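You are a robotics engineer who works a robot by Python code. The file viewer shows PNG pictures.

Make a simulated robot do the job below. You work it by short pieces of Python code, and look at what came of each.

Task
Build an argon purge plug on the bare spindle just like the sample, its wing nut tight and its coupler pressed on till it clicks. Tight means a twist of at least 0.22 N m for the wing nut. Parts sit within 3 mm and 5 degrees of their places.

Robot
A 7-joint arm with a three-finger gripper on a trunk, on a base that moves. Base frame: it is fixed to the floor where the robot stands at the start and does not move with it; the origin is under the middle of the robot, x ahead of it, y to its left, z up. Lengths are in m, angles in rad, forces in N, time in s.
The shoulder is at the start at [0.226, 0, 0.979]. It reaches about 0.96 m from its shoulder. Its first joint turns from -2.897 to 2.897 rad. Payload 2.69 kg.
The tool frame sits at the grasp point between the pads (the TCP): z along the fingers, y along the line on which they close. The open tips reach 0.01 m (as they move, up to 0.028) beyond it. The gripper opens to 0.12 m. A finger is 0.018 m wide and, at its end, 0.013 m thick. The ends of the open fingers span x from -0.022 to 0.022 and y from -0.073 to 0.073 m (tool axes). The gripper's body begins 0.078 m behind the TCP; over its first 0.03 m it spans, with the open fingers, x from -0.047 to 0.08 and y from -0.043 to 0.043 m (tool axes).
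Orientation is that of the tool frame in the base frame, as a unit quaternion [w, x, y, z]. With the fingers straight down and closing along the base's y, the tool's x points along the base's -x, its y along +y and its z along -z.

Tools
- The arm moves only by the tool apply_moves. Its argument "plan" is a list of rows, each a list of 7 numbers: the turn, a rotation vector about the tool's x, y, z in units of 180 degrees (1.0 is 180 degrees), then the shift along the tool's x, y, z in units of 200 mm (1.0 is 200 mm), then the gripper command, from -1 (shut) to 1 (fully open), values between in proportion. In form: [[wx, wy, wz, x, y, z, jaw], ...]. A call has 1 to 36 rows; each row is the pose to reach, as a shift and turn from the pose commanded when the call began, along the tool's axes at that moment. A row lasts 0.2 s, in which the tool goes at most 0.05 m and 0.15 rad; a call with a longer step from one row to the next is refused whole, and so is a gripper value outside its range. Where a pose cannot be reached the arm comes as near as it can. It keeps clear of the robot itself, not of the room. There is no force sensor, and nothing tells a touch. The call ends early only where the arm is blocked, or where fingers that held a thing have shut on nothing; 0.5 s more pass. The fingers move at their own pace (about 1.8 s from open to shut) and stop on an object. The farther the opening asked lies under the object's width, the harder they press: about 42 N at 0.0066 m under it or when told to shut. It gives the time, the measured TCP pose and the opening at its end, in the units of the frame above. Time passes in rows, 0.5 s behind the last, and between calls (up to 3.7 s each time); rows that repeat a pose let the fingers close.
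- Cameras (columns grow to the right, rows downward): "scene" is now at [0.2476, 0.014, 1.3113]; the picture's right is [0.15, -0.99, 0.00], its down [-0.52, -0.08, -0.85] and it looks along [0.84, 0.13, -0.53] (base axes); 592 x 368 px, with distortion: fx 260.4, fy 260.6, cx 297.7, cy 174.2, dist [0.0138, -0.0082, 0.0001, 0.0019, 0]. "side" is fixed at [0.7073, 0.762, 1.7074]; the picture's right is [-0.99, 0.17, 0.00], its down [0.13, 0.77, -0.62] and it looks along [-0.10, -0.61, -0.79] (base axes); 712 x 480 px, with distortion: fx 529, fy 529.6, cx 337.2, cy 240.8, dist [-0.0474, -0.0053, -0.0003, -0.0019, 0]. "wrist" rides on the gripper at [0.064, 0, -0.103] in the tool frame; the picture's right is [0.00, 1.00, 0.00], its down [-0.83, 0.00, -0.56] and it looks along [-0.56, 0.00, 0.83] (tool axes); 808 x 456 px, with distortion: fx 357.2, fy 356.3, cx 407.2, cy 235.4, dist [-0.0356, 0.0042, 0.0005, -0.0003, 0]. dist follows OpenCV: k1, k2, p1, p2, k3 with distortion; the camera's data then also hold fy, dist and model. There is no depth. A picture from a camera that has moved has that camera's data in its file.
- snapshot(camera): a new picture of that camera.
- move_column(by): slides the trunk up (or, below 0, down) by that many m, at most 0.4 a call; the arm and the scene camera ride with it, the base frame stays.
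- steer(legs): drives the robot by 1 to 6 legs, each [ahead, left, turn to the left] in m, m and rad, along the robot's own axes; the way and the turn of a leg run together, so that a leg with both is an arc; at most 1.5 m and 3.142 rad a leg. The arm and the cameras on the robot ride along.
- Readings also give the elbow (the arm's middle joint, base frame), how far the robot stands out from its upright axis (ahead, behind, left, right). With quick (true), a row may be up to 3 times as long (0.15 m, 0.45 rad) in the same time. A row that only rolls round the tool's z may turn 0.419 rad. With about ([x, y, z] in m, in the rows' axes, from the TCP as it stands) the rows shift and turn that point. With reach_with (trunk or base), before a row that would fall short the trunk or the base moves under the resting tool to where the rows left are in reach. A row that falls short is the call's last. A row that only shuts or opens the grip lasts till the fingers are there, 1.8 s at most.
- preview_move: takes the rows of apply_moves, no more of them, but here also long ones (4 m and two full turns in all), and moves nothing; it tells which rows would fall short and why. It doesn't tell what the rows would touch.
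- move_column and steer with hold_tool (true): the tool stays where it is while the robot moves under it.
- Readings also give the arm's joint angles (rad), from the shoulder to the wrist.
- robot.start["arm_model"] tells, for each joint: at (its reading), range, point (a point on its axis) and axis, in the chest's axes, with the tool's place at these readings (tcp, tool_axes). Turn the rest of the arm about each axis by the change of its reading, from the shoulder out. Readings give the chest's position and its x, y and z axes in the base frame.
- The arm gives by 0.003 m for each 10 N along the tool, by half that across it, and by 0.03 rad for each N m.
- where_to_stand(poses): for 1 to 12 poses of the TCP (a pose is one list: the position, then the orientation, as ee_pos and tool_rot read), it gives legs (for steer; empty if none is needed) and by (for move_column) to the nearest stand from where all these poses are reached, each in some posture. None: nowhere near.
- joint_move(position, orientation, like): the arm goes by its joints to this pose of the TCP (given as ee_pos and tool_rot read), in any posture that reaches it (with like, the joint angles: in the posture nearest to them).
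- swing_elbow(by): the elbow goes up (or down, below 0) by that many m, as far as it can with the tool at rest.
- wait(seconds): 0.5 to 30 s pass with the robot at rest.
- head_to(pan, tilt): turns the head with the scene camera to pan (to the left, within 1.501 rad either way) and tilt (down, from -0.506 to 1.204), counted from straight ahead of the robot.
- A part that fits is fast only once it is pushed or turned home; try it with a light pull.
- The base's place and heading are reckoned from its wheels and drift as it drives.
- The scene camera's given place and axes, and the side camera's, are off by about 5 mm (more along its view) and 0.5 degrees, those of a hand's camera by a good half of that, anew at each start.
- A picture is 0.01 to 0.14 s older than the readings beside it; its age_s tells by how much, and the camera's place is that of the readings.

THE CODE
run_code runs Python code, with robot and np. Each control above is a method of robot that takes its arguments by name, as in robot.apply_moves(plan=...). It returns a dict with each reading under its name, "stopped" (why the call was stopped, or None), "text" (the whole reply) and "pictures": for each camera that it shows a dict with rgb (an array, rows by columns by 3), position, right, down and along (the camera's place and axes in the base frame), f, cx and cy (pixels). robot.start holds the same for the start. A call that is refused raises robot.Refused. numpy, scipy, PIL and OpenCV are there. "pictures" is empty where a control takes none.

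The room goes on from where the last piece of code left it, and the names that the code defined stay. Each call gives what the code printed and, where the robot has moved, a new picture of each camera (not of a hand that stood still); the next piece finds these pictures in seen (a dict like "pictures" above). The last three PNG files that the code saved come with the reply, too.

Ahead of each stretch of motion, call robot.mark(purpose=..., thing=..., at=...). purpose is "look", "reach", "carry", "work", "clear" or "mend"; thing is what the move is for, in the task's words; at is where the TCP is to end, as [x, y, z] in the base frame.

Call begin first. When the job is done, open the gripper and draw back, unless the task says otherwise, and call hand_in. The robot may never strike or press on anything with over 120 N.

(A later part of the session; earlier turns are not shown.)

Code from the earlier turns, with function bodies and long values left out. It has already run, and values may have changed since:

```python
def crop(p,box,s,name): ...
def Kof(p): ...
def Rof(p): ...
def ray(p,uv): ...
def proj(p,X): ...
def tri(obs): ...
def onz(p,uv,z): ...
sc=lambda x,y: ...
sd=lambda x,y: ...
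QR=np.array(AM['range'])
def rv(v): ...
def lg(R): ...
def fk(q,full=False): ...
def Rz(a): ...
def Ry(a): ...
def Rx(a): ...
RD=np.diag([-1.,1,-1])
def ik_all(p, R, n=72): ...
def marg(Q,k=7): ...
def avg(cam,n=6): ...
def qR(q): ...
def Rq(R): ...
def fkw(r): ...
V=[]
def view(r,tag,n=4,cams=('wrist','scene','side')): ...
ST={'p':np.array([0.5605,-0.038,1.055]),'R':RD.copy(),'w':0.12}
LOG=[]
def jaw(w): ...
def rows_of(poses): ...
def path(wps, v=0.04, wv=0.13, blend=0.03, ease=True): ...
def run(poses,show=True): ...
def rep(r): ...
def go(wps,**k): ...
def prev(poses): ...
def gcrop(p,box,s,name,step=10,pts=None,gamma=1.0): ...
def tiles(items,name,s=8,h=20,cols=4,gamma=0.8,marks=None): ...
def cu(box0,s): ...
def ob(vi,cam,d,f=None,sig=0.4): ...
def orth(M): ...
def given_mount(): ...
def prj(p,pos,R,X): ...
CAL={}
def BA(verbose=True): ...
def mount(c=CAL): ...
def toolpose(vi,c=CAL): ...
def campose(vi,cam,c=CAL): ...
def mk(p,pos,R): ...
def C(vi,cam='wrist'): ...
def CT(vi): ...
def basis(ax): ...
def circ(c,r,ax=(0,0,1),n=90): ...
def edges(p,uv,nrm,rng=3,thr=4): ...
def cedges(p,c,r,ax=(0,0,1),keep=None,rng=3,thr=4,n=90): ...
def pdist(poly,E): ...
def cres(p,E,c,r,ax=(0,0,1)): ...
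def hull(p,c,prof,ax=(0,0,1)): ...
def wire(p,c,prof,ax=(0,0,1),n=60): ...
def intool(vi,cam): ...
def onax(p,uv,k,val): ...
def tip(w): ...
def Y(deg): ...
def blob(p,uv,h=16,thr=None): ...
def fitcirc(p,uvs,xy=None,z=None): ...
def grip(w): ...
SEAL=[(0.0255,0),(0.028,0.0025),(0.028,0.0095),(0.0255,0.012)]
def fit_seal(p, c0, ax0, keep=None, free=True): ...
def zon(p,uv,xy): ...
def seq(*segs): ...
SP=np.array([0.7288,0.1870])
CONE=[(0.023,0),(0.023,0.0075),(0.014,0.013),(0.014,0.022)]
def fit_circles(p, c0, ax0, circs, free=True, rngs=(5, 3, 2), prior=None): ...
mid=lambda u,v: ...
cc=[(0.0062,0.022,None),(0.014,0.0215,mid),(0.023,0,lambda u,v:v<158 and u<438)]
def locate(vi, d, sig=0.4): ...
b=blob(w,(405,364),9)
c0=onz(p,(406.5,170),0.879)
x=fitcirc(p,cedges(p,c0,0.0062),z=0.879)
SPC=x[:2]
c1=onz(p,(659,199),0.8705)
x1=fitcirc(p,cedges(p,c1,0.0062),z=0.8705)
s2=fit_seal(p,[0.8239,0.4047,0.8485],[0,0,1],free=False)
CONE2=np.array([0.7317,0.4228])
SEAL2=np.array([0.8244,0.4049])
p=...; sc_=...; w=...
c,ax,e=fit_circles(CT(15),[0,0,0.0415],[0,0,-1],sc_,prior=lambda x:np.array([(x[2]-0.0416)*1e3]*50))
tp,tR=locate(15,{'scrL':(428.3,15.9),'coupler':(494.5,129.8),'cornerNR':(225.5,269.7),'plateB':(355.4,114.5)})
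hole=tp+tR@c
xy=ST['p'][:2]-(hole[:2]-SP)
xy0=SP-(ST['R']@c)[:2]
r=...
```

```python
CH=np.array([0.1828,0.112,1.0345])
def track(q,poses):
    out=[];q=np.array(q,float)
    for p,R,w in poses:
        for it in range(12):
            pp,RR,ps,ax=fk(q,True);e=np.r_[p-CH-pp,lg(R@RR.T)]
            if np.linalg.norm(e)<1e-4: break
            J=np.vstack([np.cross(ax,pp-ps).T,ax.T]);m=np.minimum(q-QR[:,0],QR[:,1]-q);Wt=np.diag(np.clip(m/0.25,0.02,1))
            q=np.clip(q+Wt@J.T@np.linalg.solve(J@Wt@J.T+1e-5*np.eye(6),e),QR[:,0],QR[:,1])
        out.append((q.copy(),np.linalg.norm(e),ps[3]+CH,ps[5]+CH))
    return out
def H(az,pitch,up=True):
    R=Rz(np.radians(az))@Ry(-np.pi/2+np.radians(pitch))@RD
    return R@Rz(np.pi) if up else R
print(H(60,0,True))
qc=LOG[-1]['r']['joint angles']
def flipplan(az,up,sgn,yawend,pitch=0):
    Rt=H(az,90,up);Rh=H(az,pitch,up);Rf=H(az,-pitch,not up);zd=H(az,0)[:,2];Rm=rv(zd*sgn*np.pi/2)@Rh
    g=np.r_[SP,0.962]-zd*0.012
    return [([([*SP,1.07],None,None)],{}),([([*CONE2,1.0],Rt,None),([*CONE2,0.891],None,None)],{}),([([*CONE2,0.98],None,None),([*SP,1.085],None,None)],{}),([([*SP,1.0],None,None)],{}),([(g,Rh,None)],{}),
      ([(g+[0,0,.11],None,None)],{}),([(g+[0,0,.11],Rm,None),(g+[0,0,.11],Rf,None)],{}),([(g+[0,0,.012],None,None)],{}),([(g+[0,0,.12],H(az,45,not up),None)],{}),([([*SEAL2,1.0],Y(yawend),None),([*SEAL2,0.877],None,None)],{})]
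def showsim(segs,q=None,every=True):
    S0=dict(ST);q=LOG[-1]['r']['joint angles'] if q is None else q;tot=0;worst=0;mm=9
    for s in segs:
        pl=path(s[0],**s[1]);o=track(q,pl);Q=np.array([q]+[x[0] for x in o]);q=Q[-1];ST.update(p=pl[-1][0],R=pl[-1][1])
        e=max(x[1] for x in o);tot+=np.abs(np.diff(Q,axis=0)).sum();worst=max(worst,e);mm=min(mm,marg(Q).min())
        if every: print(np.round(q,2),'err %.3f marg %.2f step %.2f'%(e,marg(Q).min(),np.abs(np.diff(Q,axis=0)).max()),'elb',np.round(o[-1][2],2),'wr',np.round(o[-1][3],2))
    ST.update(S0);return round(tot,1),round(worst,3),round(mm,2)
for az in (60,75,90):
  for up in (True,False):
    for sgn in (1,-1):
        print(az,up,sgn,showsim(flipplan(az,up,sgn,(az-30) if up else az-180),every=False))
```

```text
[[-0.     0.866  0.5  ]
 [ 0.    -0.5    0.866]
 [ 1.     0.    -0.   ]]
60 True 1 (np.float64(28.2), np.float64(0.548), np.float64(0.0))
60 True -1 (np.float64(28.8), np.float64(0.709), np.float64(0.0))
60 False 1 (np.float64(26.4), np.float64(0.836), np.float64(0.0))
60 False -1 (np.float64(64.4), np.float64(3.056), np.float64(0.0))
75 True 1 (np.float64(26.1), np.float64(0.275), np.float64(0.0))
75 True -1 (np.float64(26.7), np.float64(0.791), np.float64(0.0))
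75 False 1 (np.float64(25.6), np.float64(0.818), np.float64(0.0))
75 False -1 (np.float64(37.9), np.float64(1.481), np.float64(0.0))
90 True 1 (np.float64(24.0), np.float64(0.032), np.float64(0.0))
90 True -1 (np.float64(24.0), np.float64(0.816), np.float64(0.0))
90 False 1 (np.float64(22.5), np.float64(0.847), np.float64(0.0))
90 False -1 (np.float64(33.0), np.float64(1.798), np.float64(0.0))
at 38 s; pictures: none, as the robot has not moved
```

```python
for a in [(90,True,1,60),(105,True,1,75),(60,False,1,-120)]:
    print(a);print(showsim(flipplan(*a)))
```

```text
(90, True, 1, 60)
[ 0.79  1.98 -1.2   1.7  -1.1   1.85 -1.12] err 0.000 marg 0.15 step 0.06 elb [ 0.53 -0.1   1.19] wr [0.73 0.19 1.31]
[ 0.2   1.91 -1.67  1.59 -1.23  1.47 -0.21] err 0.000 marg 0.13 step 0.15 elb [0.62 0.08 1.15] wr [0.73 0.42 1.13]
[ 0.81  2.07 -1.24  1.67 -1.02  1.81 -0.56] err 0.000 marg 0.09 step 0.10 elb [ 0.52 -0.09  1.22] wr [0.73 0.19 1.32]
[ 0.85  2.   -1.36  1.83 -1.1   1.65 -0.52] err 0.000 marg 0.09 step 0.06 elb [ 0.52 -0.11  1.19] wr [0.73 0.19 1.24]
[ 1.25  0.92 -1.24  1.87 -0.75  1.23 -1.1 ] err 0.000 marg 0.16 step 0.09 elb [ 0.41 -0.16  0.83] wr [ 0.73 -0.06  0.96]
[ 1.17  1.1  -1.08  1.89 -0.64  1.16 -0.94] err 0.000 marg 0.67 step 0.06 elb [ 0.44 -0.18  0.89] wr [ 0.73 -0.06  1.07]
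[ 1.31  1.82 -1.66  1.89  0.31  1.03  1.38] err 0.000 marg 0.34 step 0.10 elb [ 0.41 -0.22  1.12] wr [ 0.73 -0.06  1.07]
[ 1.28  1.69 -1.82  1.88  0.21  1.01  1.25] err 0.000 marg 0.34 step 0.05 elb [ 0.42 -0.22  1.07] wr [ 0.73 -0.06  0.97]
[ 1.25  2.16 -1.46  1.79 -0.26  1.16  1.97] err 0.000 marg 0.00 step 0.17 elb [ 0.41 -0.16  1.24] wr [0.73 0.01 1.25]
[-0.03  2.16 -2.29  1.27 -0.73  1.2   3.  ] err 0.032 marg 0.00 step 0.21 elb [0.59 0.15 1.22] wr [0.82 0.4  1.11]
(np.float64(24.0), np.float64(0.032), np.float64(0.0))
(105, True, 1, 75)
[ 0.79  1.98 -1.2   1.7  -1.1   1.85 -1.12] err 0.000 marg 0.15 step 0.06 elb [ 0.53 -0.1   1.19] wr [0.73 0.19 1.31]
[ 0.2   1.88 -1.64  1.59 -1.26  1.5  -0.46] err 0.000 marg 0.15 step 0.11 elb [0.63 0.08 1.14] wr [0.73 0.42 1.13]
[ 0.8   2.05 -1.22  1.67 -1.04  1.83 -0.81] err 0.000 marg 0.12 step 0.10 elb [ 0.53 -0.09  1.21] wr [0.73 0.19 1.32]
[ 0.83  1.96 -1.33  1.83 -1.13  1.69 -0.76] err 0.000 marg 0.12 step 0.06 elb [ 0.53 -0.11  1.18] wr [0.73 0.19 1.24]
[ 1.07  1.02 -1.2   1.65 -0.6   1.47 -1.22] err 0.000 marg 0.21 step 0.08 elb [ 0.46 -0.15  0.86] wr [ 0.79 -0.05  0.96]
[ 1.02  1.18 -1.07  1.66 -0.48  1.41 -1.07] err 0.000 marg 0.53 step 0.06 elb [ 0.49 -0.16  0.91] wr [ 0.79 -0.05  1.07]
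[ 1.12  1.89 -1.77  1.66  0.35  1.36  1.35] err 0.000 marg 0.28 step 0.10 elb [ 0.46 -0.18  1.14] wr [ 0.79 -0.05  1.07]
[ 1.09  1.75 -1.9   1.66  0.24  1.34  1.22] err 0.000 marg 0.28 step 0.05 elb [ 0.48 -0.19  1.09] wr [ 0.79 -0.05  0.97]
[ 1.11  2.16 -1.56  1.63 -0.21  1.37  1.74] err 0.000 marg 0.00 step 0.13 elb [ 0.45 -0.14  1.24] wr [0.77 0.01 1.25]
[ 0.02  2.11 -2.17  1.27 -0.84  1.25  2.79] err 0.000 marg 0.00 step 0.18 elb [0.6  0.13 1.2 ] wr [0.82 0.4  1.11]
(np.float64(22.0), np.float64(0.0), np.float64(0.0))
(60, False, 1, -120)
[ 0.79  1.98 -1.2   1.7  -1.1   1.85 -1.12] err 0.000 marg 0.15 step 0.06 elb [ 0.53 -0.1   1.19] wr [0.73 0.19 1.31]
[ 0.19  1.63 -1.4   1.59 -1.5   1.74 -2.77] err 0.000 marg 0.14 step 0.12 elb [0.64 0.08 1.06] wr [0.73 0.42 1.13]
[ 0.7   1.85 -1.06  1.67 -1.21  2.01 -3.  ] err 0.063 marg 0.00 step 0.08 elb [ 0.56 -0.09  1.15] wr [0.73 0.19 1.32]
[ 0.71  1.64 -1.09  1.83 -1.36  2.01 -3.  ] err 0.050 marg 0.00 step 0.07 elb [ 0.57 -0.1   1.08] wr [0.73 0.19 1.24]
[ 1.18  0.31 -0.84  2.3  -1.57  1.29 -3.  ] err 0.836 marg 0.00 step 0.47 elb [ 0.36 -0.    0.7 ] wr [ 0.6  -0.03  0.96]
[ 0.89  0.59 -0.52  2.32 -1.57  1.28 -3.  ] err 0.691 marg 0.00 step 0.11 elb [ 0.44 -0.05  0.75] wr [ 0.6  -0.03  1.07]
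[ 0.88  0.59 -0.52  2.32 -1.57  1.28 -0.29] err 0.365 marg 0.00 step 0.13 elb [ 0.44 -0.05  0.75] wr [ 0.61 -0.03  1.07]
[ 0.95  0.29 -0.59  2.31 -1.6   1.36 -0.58] err 0.000 marg 0.24 step 0.10 elb [0.38 0.02 0.7 ] wr [ 0.61 -0.03  0.97]
[ 0.81  1.23 -0.59  2.09 -1.5   1.8   0.08] err 0.000 marg 0.21 step 0.14 elb [ 0.54 -0.13  0.94] wr [0.64 0.03 1.25]
[ 0.11  1.48 -1.23  1.27 -1.76  1.86  0.08] err 0.000 marg 0.05 step 0.22 elb [0.64 0.11 1.01] wr [0.82 0.4  1.11]
(np.float64(26.4), np.float64(0.836), np.float64(0.0))
at 38 s; pictures: none, as the robot has not moved
```

```python
robot.mark(purpose='clear',thing='white spacer on the spindle',at=[*ST['p'][:2],1.07])
r=run(seq(('g',0.033),([([*ST['p'][:2],1.07],None,0.04)],{})))
v=view(r,'above spacer',cams=('wrist',))
robot.mark(purpose='reach',thing='second blue cone of the purge plug',at=[*CONE2,0.891])
pl=path([([0.73,0.29,1.065],Y(-70),0.044),([*CONE2,0.965],Y(-90),None),([*CONE2,0.912],None,None)]);prev(pl)
print(track(r['joint angles'],pl)[-1])
r=run(pl);v=view(r,'hover cone2')
tp,tR=locate(-1,{});p=C(-1);x=fitcirc(p,cedges(p,[*CONE2,0.8705],0.0062,rng=7),z=0.8705);x=fitcirc(p,cedges(p,[*x[:2],0.8705],0.0062),z=0.8705);print('cone2',x)
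```

```text
t 39.5 cmd [0.7285 0.1859 1.07  ] ee-cmd mm [0.3 0.9 0.3] fk-cmd [0.  0.8 0.5] rot [ 0.0035 -0.0018 -0.0032] w 0.0388 
  q [0.791, 1.976, -1.192, 1.705, -1.098, 1.855, -1.117] chest [0.1826, 0.1124, 1.0343] elbow [0.5353, -0.0979, 1.1864]
view 17 above spacer
every row is in reach
(array([ 0.202 ,  1.9329, -1.6421,  1.5771, -1.2081,  1.5018, -0.2212]), np.float64(4.199750762857158e-07), array([0.6205, 0.0788, 1.1597]), array([0.7317, 0.4228, 1.1474]))
t 42.0 cmd [0.7317 0.4228 0.912 ] ee-cmd mm [ 0.5  0.2 -1. ] fk-cmd [-0.3  0.6 -0.6] rot [-0.0028 -0.0028 -0.    ] w 0.0448 
  q [0.201, 1.881, -1.592, 1.578, -1.265, 1.552, -0.201] chest [0.1826, 0.1123, 1.0348] elbow [0.6278, 0.0786, 1.1464]
view 18 hover cone2
located: tool-cmd mm [-0.1  0.4 -0.7] mrad [-2.8 -3.4  0.9] res px []
cone2 [0.7316 0.4226 0.0062]
at 42 s; pictures: scene, wrist, side
```

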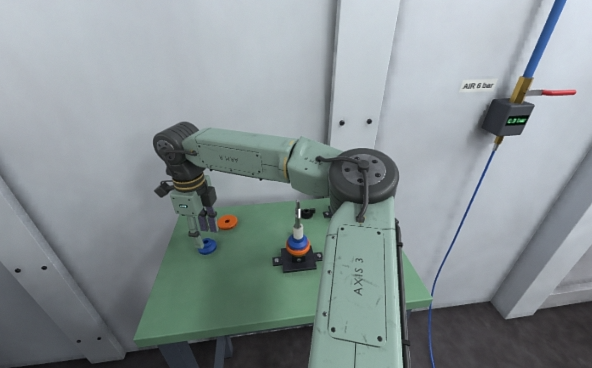

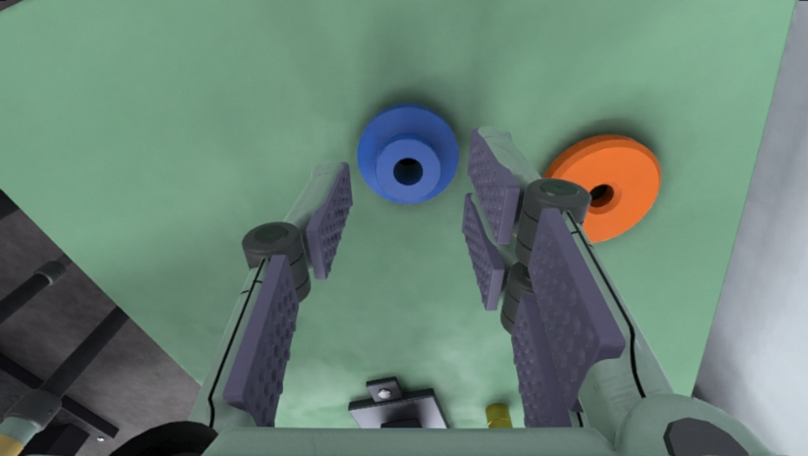

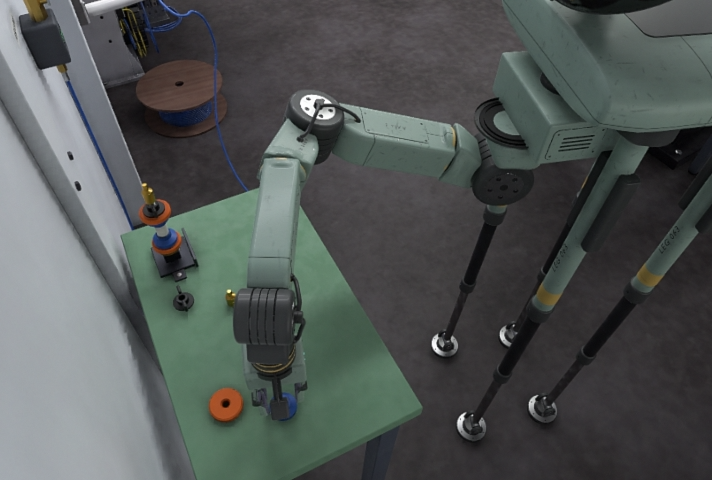

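```python
robot.mark(purpose='reach',thing='second blue cone of the purge plug',at=[*CONE2,0.891])
r=run(seq(([([0.7317,0.4224,0.891],None,0.038)],dict(v=0.012)),('g',0.0235)))
if 0.024<r['grip_width']<0.030 and not r['stopped']:
    robot.mark(purpose='carry',thing='second blue cone onto the spindle, to be taken from the side and turned over',at=[*SP,1.001])
    r=run(seq(([([0.7317,0.4224,0.95],None,None),([0.7295,0.27,1.088],None,None),([*(SP+[0,0.003]),1.088],None,None)],{}),([([*SP,1.081],None,None)],dict(v=0.01))));v=view(r,'cone2 over spindle')
    w=V[-1]['wrist'];p=C(-1)
    c,ax,e=fit_circles(CT(-1),[0,0,0.042],[0,0,-1],cc);print(c,ax,e)
    b=blob(w,proj(p,CAL['X']['scrL'])[0],11)
    tp,tR=locate(-1,{'scrL':b});p=C(-1);hole=tp+tR@c;print('hole',hole,'err mm',(hole[:2]-SP)*1e3)
    tiles([(w,proj(p,CAL['X'][k])[0],k) for k in ('scrL','coupler','cornerNR','plateB')],'b.png')
```

```text
t 43.9 cmd [0.7317 0.4224 0.891 ] ee-cmd mm [ 2.5 -0.3  0.6] fk-cmd [ 1.1  0.3 -0.2] rot [-0.0042 -0.0042 -0.    ] w 0.0271 
  q [0.204, 1.855, -1.616, 1.593, -1.292, 1.522, -0.195] chest [0.1826, 0.1123, 1.0348] elbow [0.6285, 0.0762, 1.1333]
t 46.8 cmd [0.7288 0.187  1.081 ] ee-cmd mm [ 0.5 -0.2  0.5] fk-cmd [-0.5  0.   0.3] rot [-0.0028 -0.     -0.    ] w 0.0271 
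  q [0.791, 2.016, -1.203, 1.681, -1.07, 1.854, -0.527] chest [0.1826, 0.1124, 1.0348] elbow [0.5306, -0.0895, 1.2008]
view 19 cone2 over spindle
[0.0007 0.     0.042 ] [ 0.0194  0.0043 -0.9998] 0.16
located: tool-cmd mm [-0.2 -0.2  0.1] mrad [-2.5  0.5  0.7] res px [0.3 0.1]
hole [0.7286 0.1875 1.0391] err mm [-0.2254  0.453 ]
at 47 s; pictures: scene, wrist, side, b.png
```

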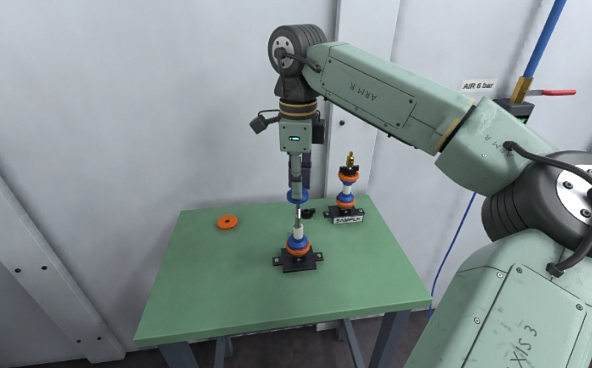

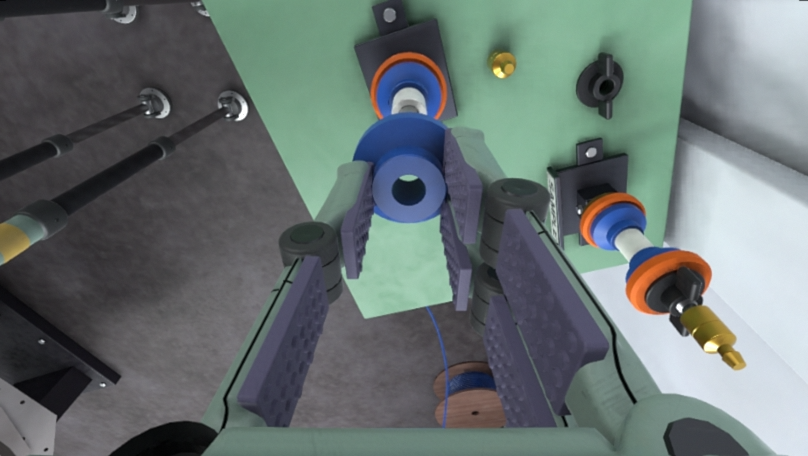

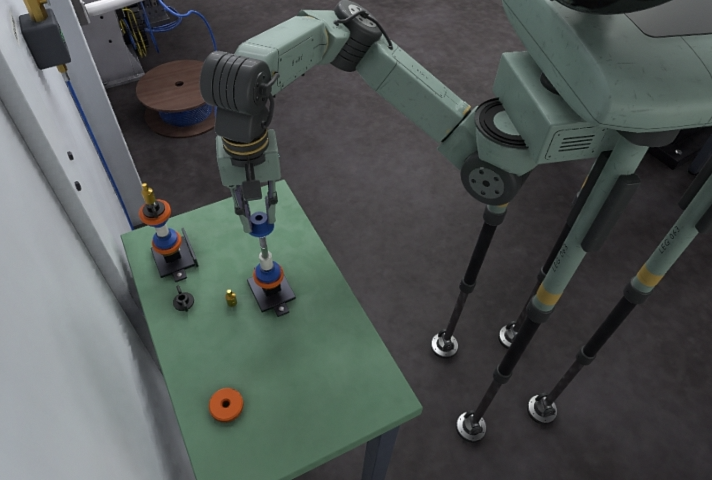

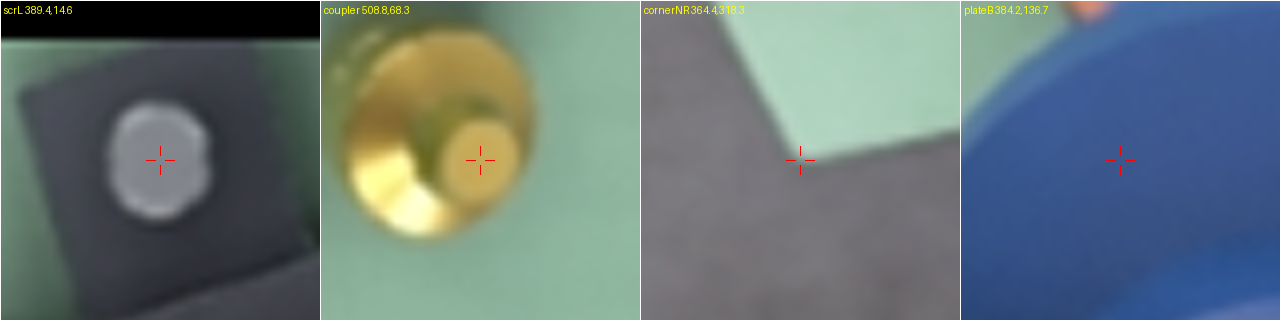

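```python
CIN=c.copy();w=V[19]['wrist'];p=C(19)
b2=blob(w,(591,152),10);print(b2,proj(p,CAL['X']['sampScrL']))
SA=(CAL['X']['sampScrL']+CAL['X']['sampScrR'])[:2]/2;print(SA)
def stack(p,xy,z0=0.894,n=60):
    fl=[(r,0.022-h) for r,h in CONE]
    return np.vstack([wire(p,[*xy,z0],SEAL,n=n),wire(p,[*xy,z0+.012],CONE,n=n),wire(p,[*xy,z0+.034],[(.0107,0),(.0107,.03)],n=n),wire(p,[*xy,z0+.064],fl,n=n),wire(p,[*xy,z0+.086],SEAL,n=n)])
gcrop(w,(570,180,760,380),6,'a.png',gamma=0.7);gcrop(w,(570,180,760,380),6,'b.png',pts=stack(p,SA),gamma=0.7)
gcrop(w,(480,40,640,130),8,'c.png',gamma=0.6)
```

```text
(np.float64(590.8069081551861), np.float64(152.1337836500396)) [[591.1932 151.8329]]
[0.9176 0.0759]
at 47 s; pictures: a.png, b.png, c.png
```

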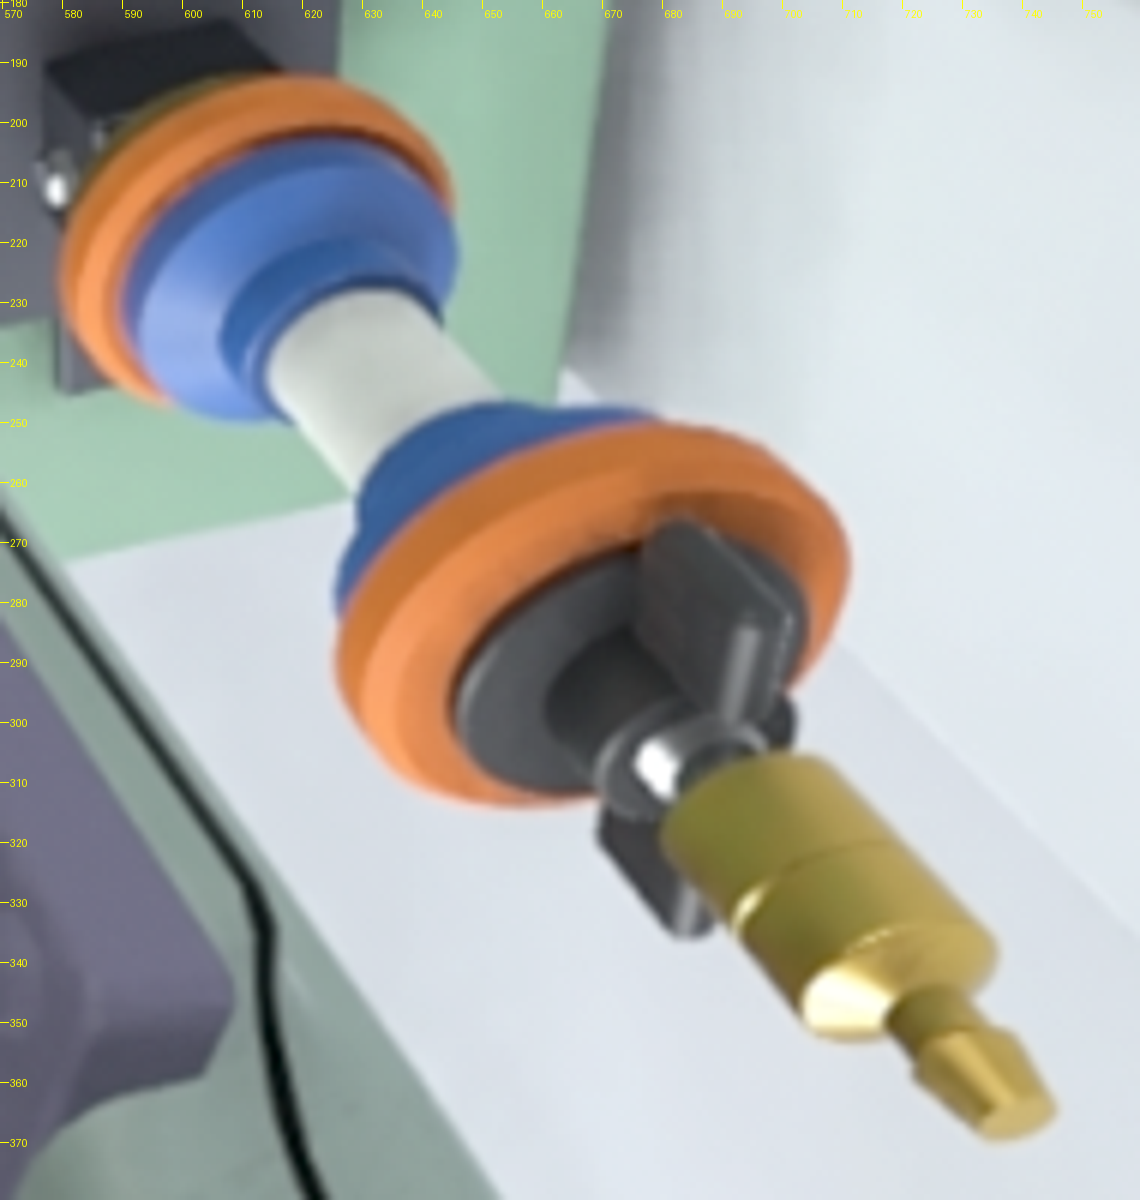

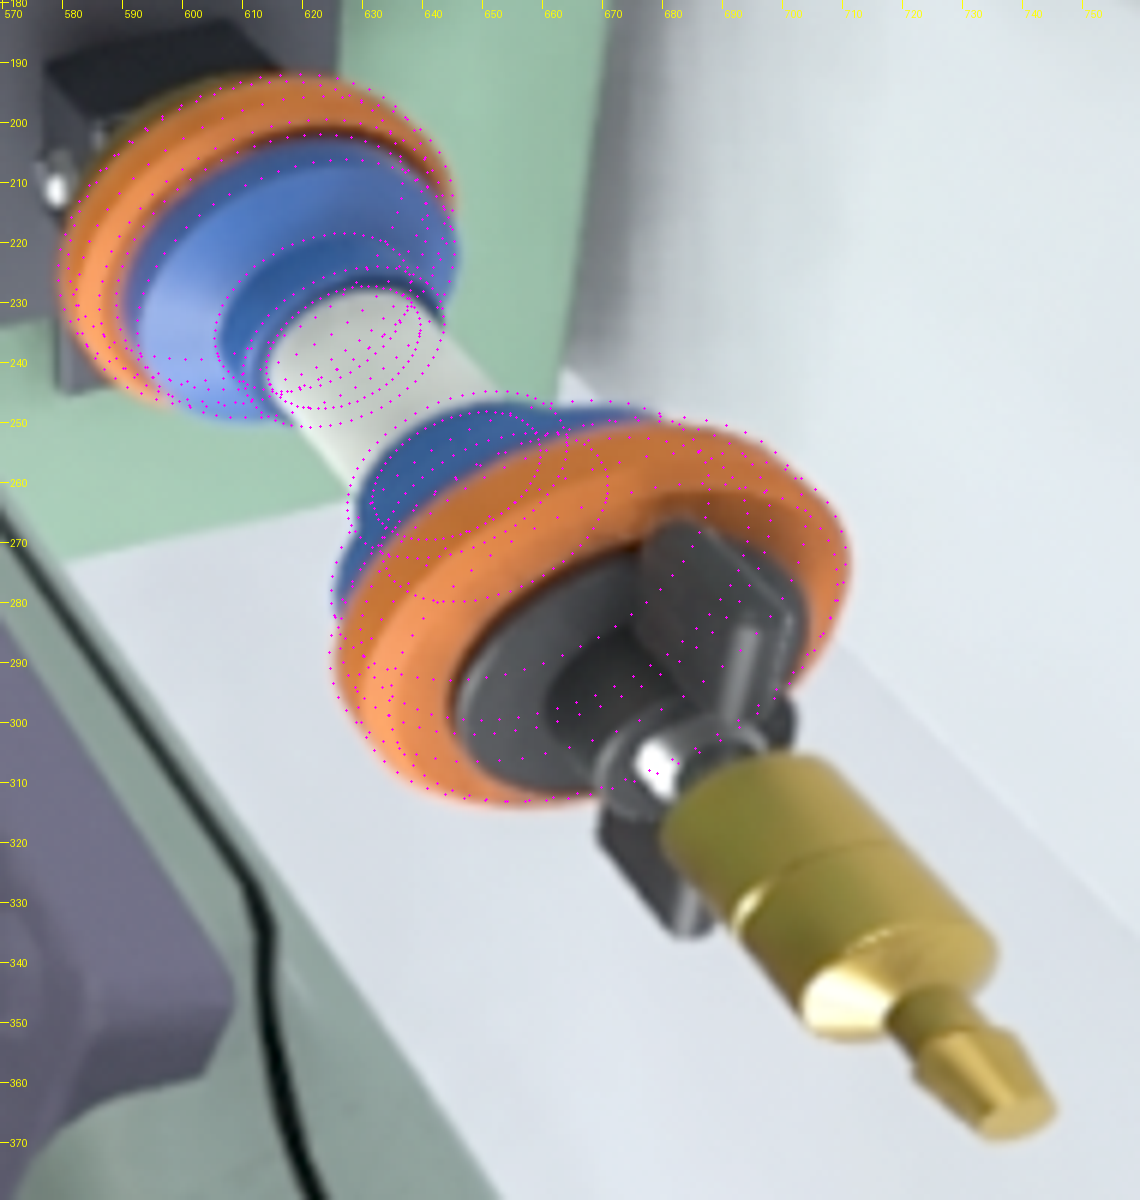

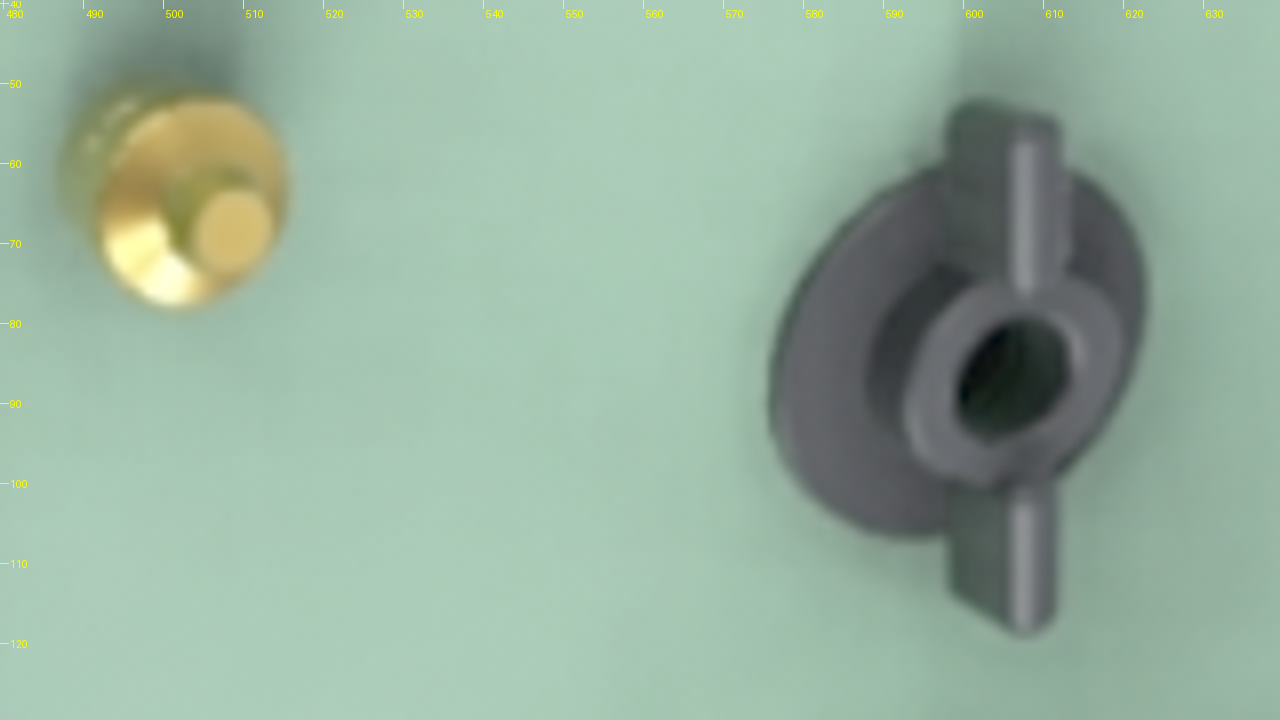

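```python
xy=np.array([0.7289,0.1865])
robot.mark(purpose='carry',thing='second blue cone onto the spindle, to be taken from the side and turned over',at=[*xy,1.002])
r=run(seq(([([*xy,1.076],None,None),([*xy,1.045],None,None)],dict(v=0.007,blend=0.002)),([([*xy,1.002],None,None)],dict(v=0.014))));v=view(r,'cone2 rested',cams=('wrist',))
c2=fit_circles(CT(-1),CIN,[0,0,-1],cc[1:]);print(c2)
def arc(Pc,t0,t1,Rf,n,w):
    s=np.arange(1,n+1)/n;st=np.ones(n);st[0]=st[-1]=0.5;s=np.cumsum(st)/st.sum()
    return [(np.array(Pc)-Rf(a)@(np.array(t0)*(1-a)+np.array(t1)*a),Rf(a),w) for a in s]
if not r['stopped'] and abs(c2[0][2]-0.041)<0.004:
    Pc=np.r_[SP,0.9625];t0=ST['R'].T@(Pc-ST['p'])
    pl=grip(0.064)+arc(Pc,t0,[-0.0065,0,0.013],lambda a:H(90,90*(1-a)),13,0.064);prev(pl)
    robot.mark(purpose='reach',thing='rim of the second blue cone, from the side',at=[float(x) for x in pl[-1][0]])
    r=run(pl);v=view(r,'side of cone2')
```

```text
t 49.6 cmd [0.7289 0.1865 1.002 ] ee-cmd mm [0.7 1.1 0.7] fk-cmd [-0.   0.8  0.9] rot [-0.0014  0.0014 -0.    ] w 0.0264 
  q [0.819, 1.916, -1.295, 1.824, -1.162, 1.737, -0.483] chest [0.1826, 0.1124, 1.0348] elbow [0.537, -0.111, 1.1683]
view 20 cone2 rested
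(array([0.0012, 0.0003, 0.0392]), array([-0.0116, -0.0111, -0.9999]), 0.34)
every row is in reach
t 53.4 cmd [0.7288 0.174  0.969 ] ee-cmd mm [ 2.2 -0.5 -0.5] fk-cmd [1.2 0.2 0.3] rot [ 0.001 -0.003 -0.003] w 0.0637 
  q [1.196, 0.845, -1.129, 1.873, -0.838, 1.293, -1.025] chest [0.1827, 0.1124, 1.0348] elbow [0.4156, -0.1378, 0.8053]
view 21 side of cone2
at 53 s; pictures: scene, wrist, side
```

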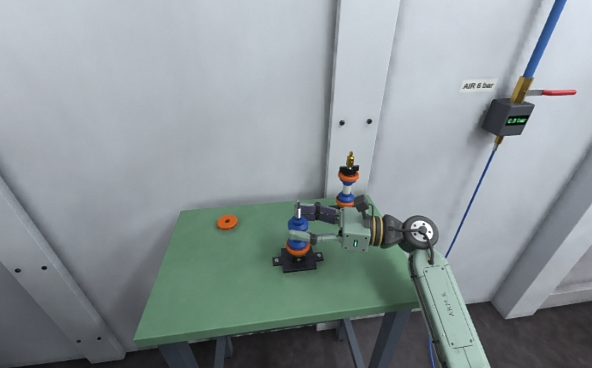

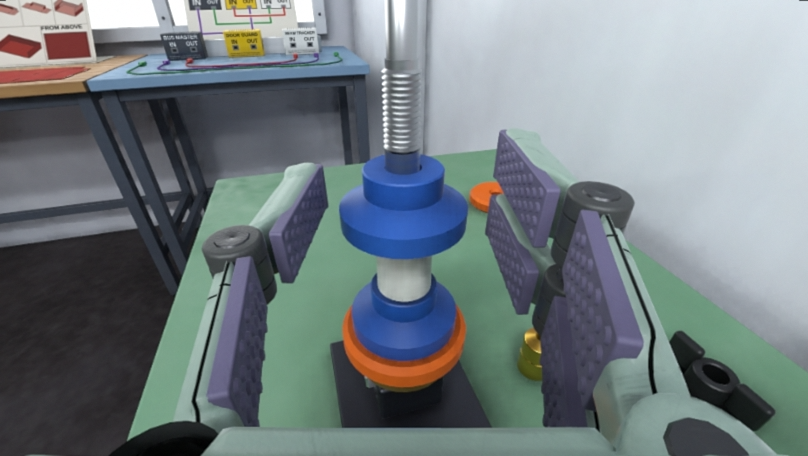

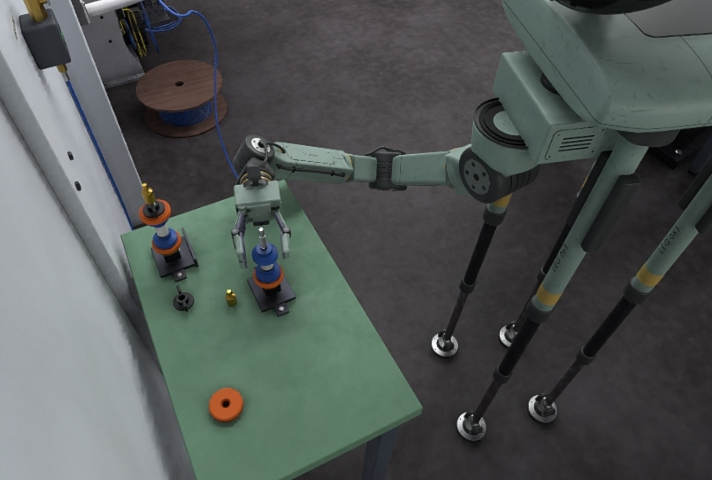

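```python
w=V[21]['wrist'];pt=CT(21)
cs=[(0.023,0,lambda u,v:v>228),(0.023,0.0075,lambda u,v:v>196),(0.014,0.022,lambda u,v:not(380<u<426 and v<165))]
c,ax,e=fit_circles(pt,[-0.010,-0.001,0.013],[1,0,0],cs);print(c,ax,e)
c_,ax_,e=fit_circles(pt,[-0.010,-0.001,0.013],[1,0,0],cs,free=False);print(c_,ax_,e)
tp,tR=locate(21,{});print('cone bottom',tp+tR@c_,'spindle in tool',tR.T@([*SP,0.96]-tp))
gcrop(w,(320,140,490,400),4,'a.png',pts=wire(pt,c,CONE,ax));gcrop(w,(350,0,460,180),6,'b.png')
gcrop(w,(660,320,790,435),8,'c.png',gamma=0.6)
```

```text
[-0.0107 -0.0019  0.0177] [ 0.9998  0.0087 -0.0183] 0.42
[-0.0104 -0.0017  0.0169] [ 1.  0. -0.] 0.48
located: tool-cmd mm [ 1.5 -0.4 -0.2] mrad [ 1.2 -3.8 -2.9] res px []
cone bottom [0.7286 0.1906 0.9584] spindle in tool [-0.0088 -0.0015  0.0134]
at 53 s; pictures: a.png, b.png, c.png
```

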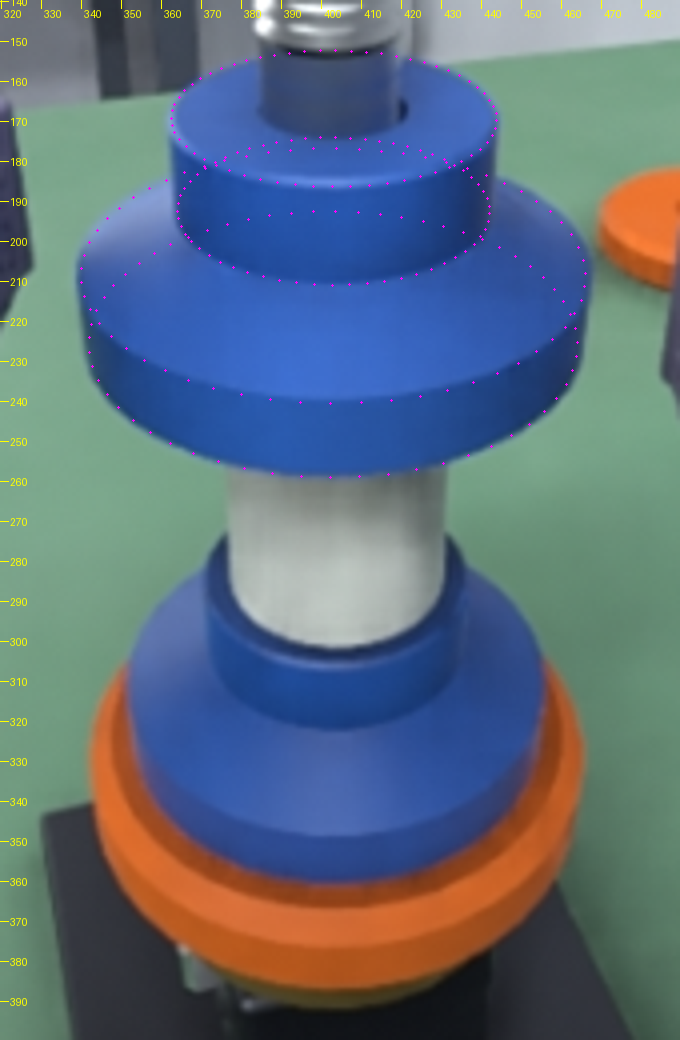

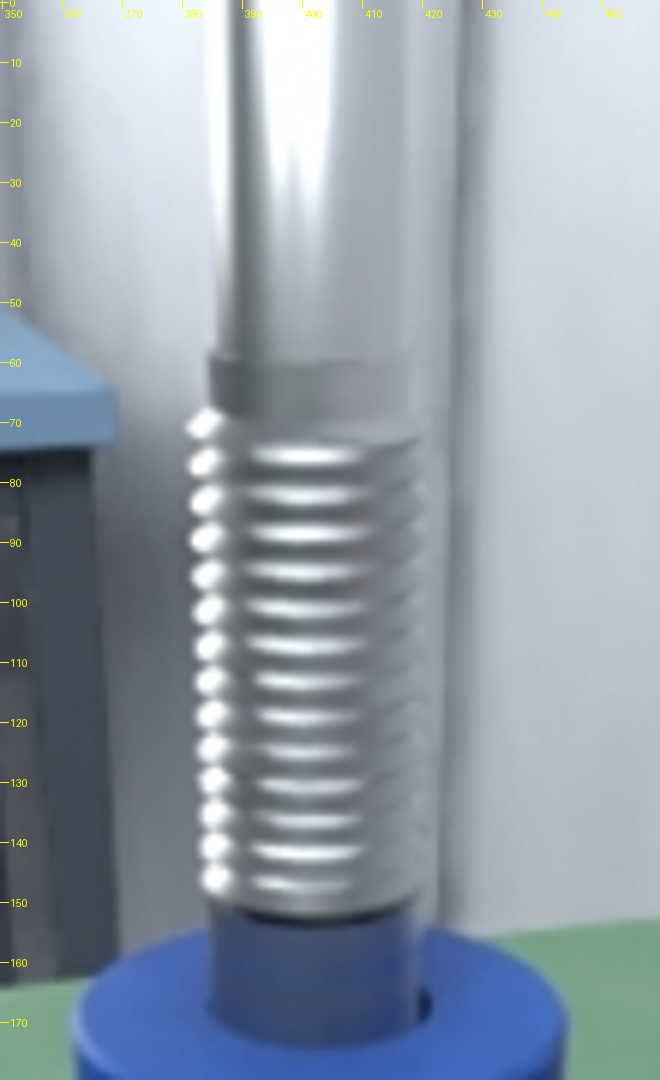

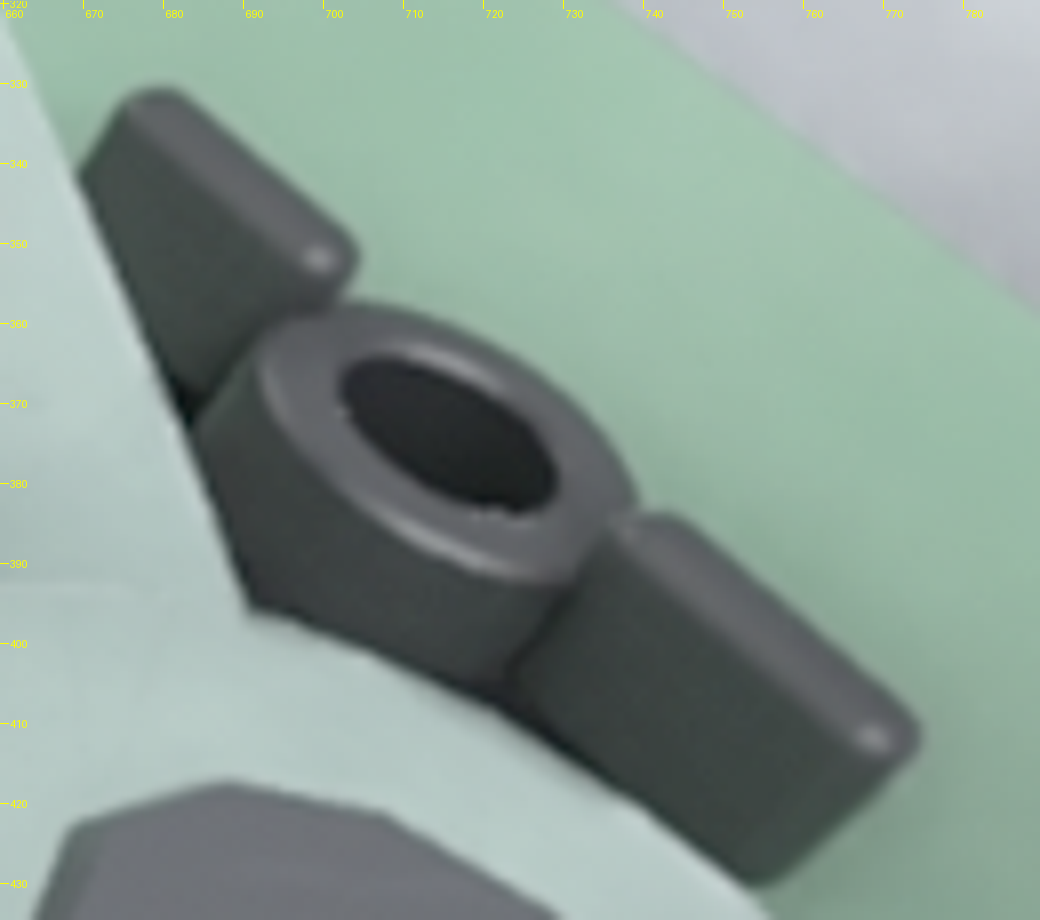

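```python
p=C(21);f=cu((320,140),4);xy=np.array([0.7286,0.1870])
for nm,qs,z in [('hubtop',[(169,120),(498,120),(335,186),(230,170),(440,170),(250,62)],0.982),('hubbot',[(335,285),(230,262),(440,262)],0.973),('rimtop',[(76,275),(592,275),(335,399),(150,358),(520,358)],0.967),('rimbot',[(335,478),(150,432),(520,432),(90,365),(580,365)],0.96),
  ('spacerbot',[(336,648),(229,580),(443,580)],0.93),('c1 rimbot',[(336,883),(200,840),(475,840)],0.907),('seal rimbot',[(336,989),(150,920),(525,920)],0.897)]:
    print(nm,fitcirc(p,[f(*q) for q in qs],xy,z))
print(proj(p,[*SP,0.96]),blob(w,(372,384),6) if 0 else '')
nutc=tri([(C(21),(715.6,374)),(C(19),(606.3,87)),(C(8),(387,331))]);print('nut',nutc)
g=ST['p']+[-0.0016,0,0.0007]
Rm=ST['R']@Rz(np.pi/2);Rf=ST['R']@Rz(np.pi)
segs=[([(g+[0,0,0.115],None,None)],{}),([(g+[0,0,0.115],Rm,None),(g+[0,0,0.095],Rf,None)],{}),([(g+[0,0,0.003],None,None)],{})]
showsim(segs);prev(seq(*segs))
```

```text
hubtop [0.9817 0.0137]
hubbot [0.9719 0.0118]
rimtop [0.9684 0.0226]
rimbot [0.9607 0.0224]
spacerbot [0.9309 0.011 ]
c1 rimbot [0.9089 0.0216]
seal rimbot [0.9005 0.0279]
[[403.8226 222.9789]] 
nut (array([0.8946, 0.187 , 0.8655]), [np.float64(0.00042876551660467045), np.float64(0.000603493867733553), np.float64(0.0005567236681371151)])
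[ 1.11  1.05 -0.97  1.89 -0.72  1.21 -0.85] err 0.000 marg 0.67 step 0.07 elb [ 0.45 -0.16  0.87] wr [ 0.73 -0.06  1.08]
[ 1.32  1.71 -1.59  1.89  0.16  1.01  1.5 ] err 0.000 marg 0.46 step 0.11 elb [ 0.41 -0.22  1.08] wr [ 0.73 -0.06  1.06]
[ 1.3   1.59 -1.74  1.88  0.07  1.    1.37] err 0.000 marg 0.46 step 0.05 elb [ 0.41 -0.23  1.03] wr [ 0.73 -0.06  0.97]
every row is in reach
at 53 s; pictures: scene, wrist, side
```

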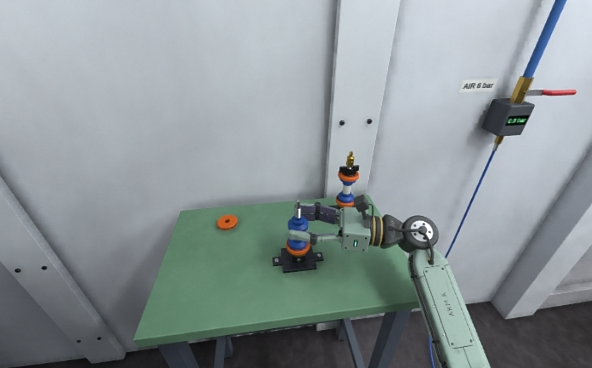

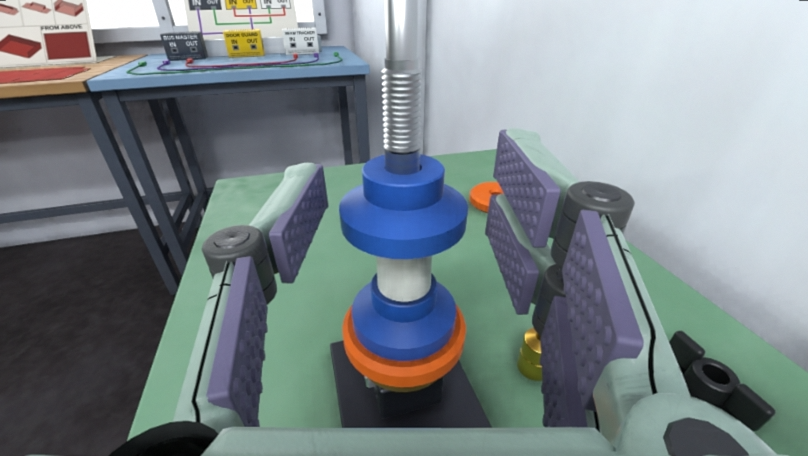

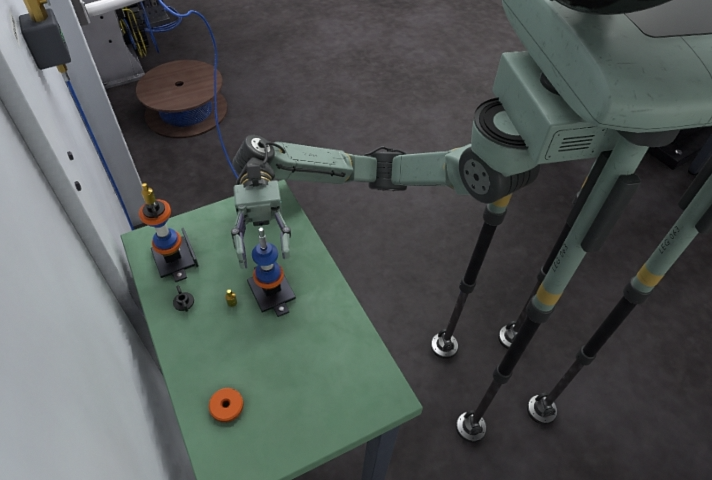

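```python
def roll(ang,dz=0.0,step=0.36,w=None):
    n=int(np.ceil(abs(ang)/step+1));st=np.ones(n);st[0]=st[-1]=0.5;s=np.cumsum(st)/st.sum()
    return [(ST['p']+[0,0,dz*a],ST['R']@Rz(ang*a),ST['w'] if w is None else w) for a in s]
def seq(*segs):
    S0=dict(ST);pl=[]
    for s in segs:
        if isinstance(s[0],str): pl+=grip(s[1]) if s[0]=='g' else roll(*s[1:])
        else: pl+=path(s[0],**s[1])
        ST.update(p=np.array(pl[-1][0],float),R=pl[-1][1],w=pl[-1][2])
    ST.update(S0);return pl
g=ST['p']+[-0.0016,0,0.0015]
robot.mark(purpose='reach',thing='rim of the second blue cone, from the side',at=[float(x) for x in g])
r=run(seq(([(g,None,0.056)],{}),('g',0.039)));v=view(r,'rim grip',cams=('wrist',))
cs=[(0.0225,0,lambda u,v:v>240),(0.0225,0.0078,lambda u,v:v>222),(0.0137,0.0215,lambda u,v:not(380<u<436 and v<170))]
c,ax,e=fit_circles(CT(-1),[-0.0098,0,0.0135],[1,0,0],cs);print(c,ax,e)
if 0.042<r['grip_width']<0.047 and ax[0]>0.998:
    robot.mark(purpose='carry',thing='second blue cone, turned over, onto the spindle',at=[float(x) for x in g+[0,0,0.003]])
    r=run(seq(([(g+[0,0,0.113],None,None)],dict(v=0.016)),('r',np.pi-1e-4,0,0.3),([([g[0],g[1],1.052],None,None)],dict(v=0.014))));v=view(r,'cone2 flipped')
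```

```text
t 54.7 cmd [0.7272 0.174  0.9705] ee-cmd mm [ 0.4 -0.1  0.5] fk-cmd [ 0.8 -0.6  0.4] rot [ 0.003 -0.005 -0.005] w 0.0448 
  q [1.208, 0.855, -1.141, 1.881, -0.827, 1.283, -1.026] chest [0.1826, 0.1123, 1.0345] elbow [0.4124, -0.1409, 0.8098]
view 22 rim grip
[-0.0109  0.0003  0.0157] [ 0.9998 -0.0033 -0.0184] 0.21
t 60.0 cmd [0.7272 0.174  1.052 ] ee-cmd mm [-0.5 -0.5  0.4] fk-cmd [ 0.6  0.1 -0.5] rot [ 0.005  -0.0029 -0.003 ] w 0.0448 
  q [1.318, 1.703, -1.625, 1.895, 0.173, 1.004, 1.456] chest [0.1827, 0.1123, 1.0346] elbow [0.4064, -0.2248, 1.0819]
view 23 cone2 flipped
at 60 s; pictures: scene, wrist, side
```

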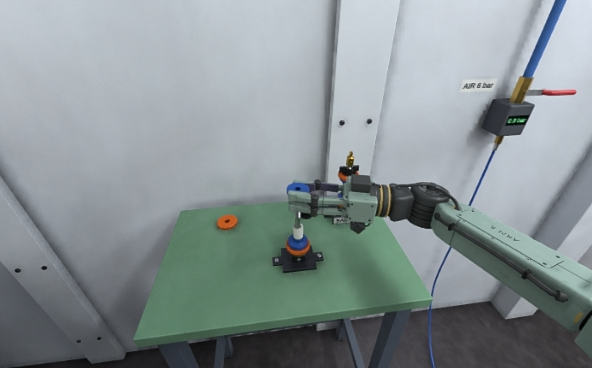

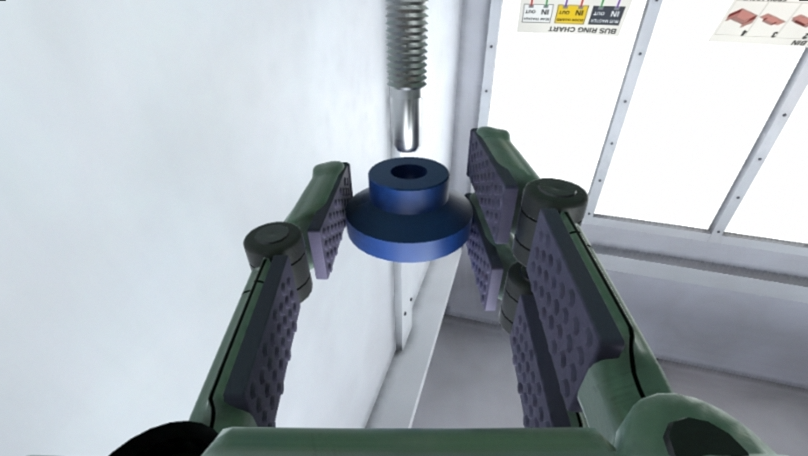

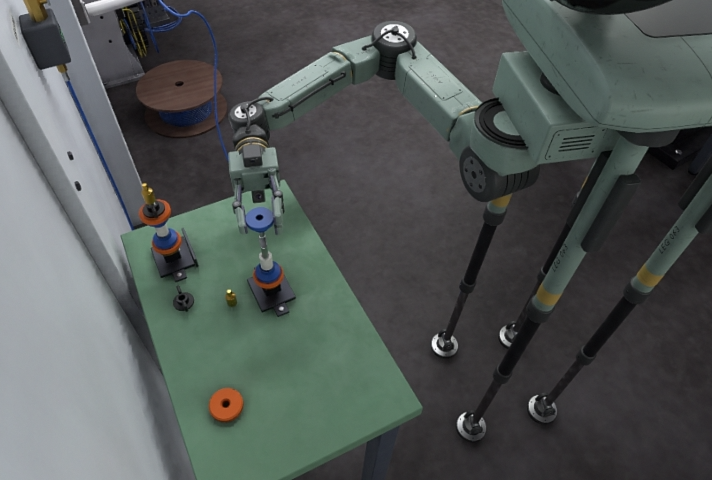

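```python
c2,ax2,e=fit_circles(CT(23),c,ax,cs);print(c2,ax2,e)
tp0,tR0=locate(22,{});tp,tR=locate(23,{})
print('spindle in tool at grip',tR0.T@([*SP,0.98]-tp0),'now',tR.T@([*SP,1.031]-tp))
pt=CT(23);w=V[23]['wrist']
gcrop(w,(335,60,485,275),5,'a.png',pts=np.vstack([wire(pt,c2,[(0.0225,0),(0.0225,0.0078),(0.0137,0.0215),(0.0062,0.0215)],ax2),wire(C(23),[*SP,0],[(0.0031,1.0305),(0.0045,1.029),(0.006,1.011)])]),gamma=0.7)
gcrop(V[22]['wrist'],(335,60,485,275),5,'b.png',gamma=0.7)
```

```text
[-0.0109  0.0001  0.0155] [ 1.     -0.0019 -0.0097] 0.2
located: tool-cmd mm [ 0.6 -0.6  0. ] mrad [ 1.5 -2.6 -6.2] res px []
located: tool-cmd mm [-0.3 -0.1 -0.4] mrad [ 4.  -2.  -1.6] res px []
spindle in tool at grip [0.0095 0.001  0.0136] now [ 0.0206 -0.0019  0.013 ]
at 60 s; pictures: a.png, b.png
```

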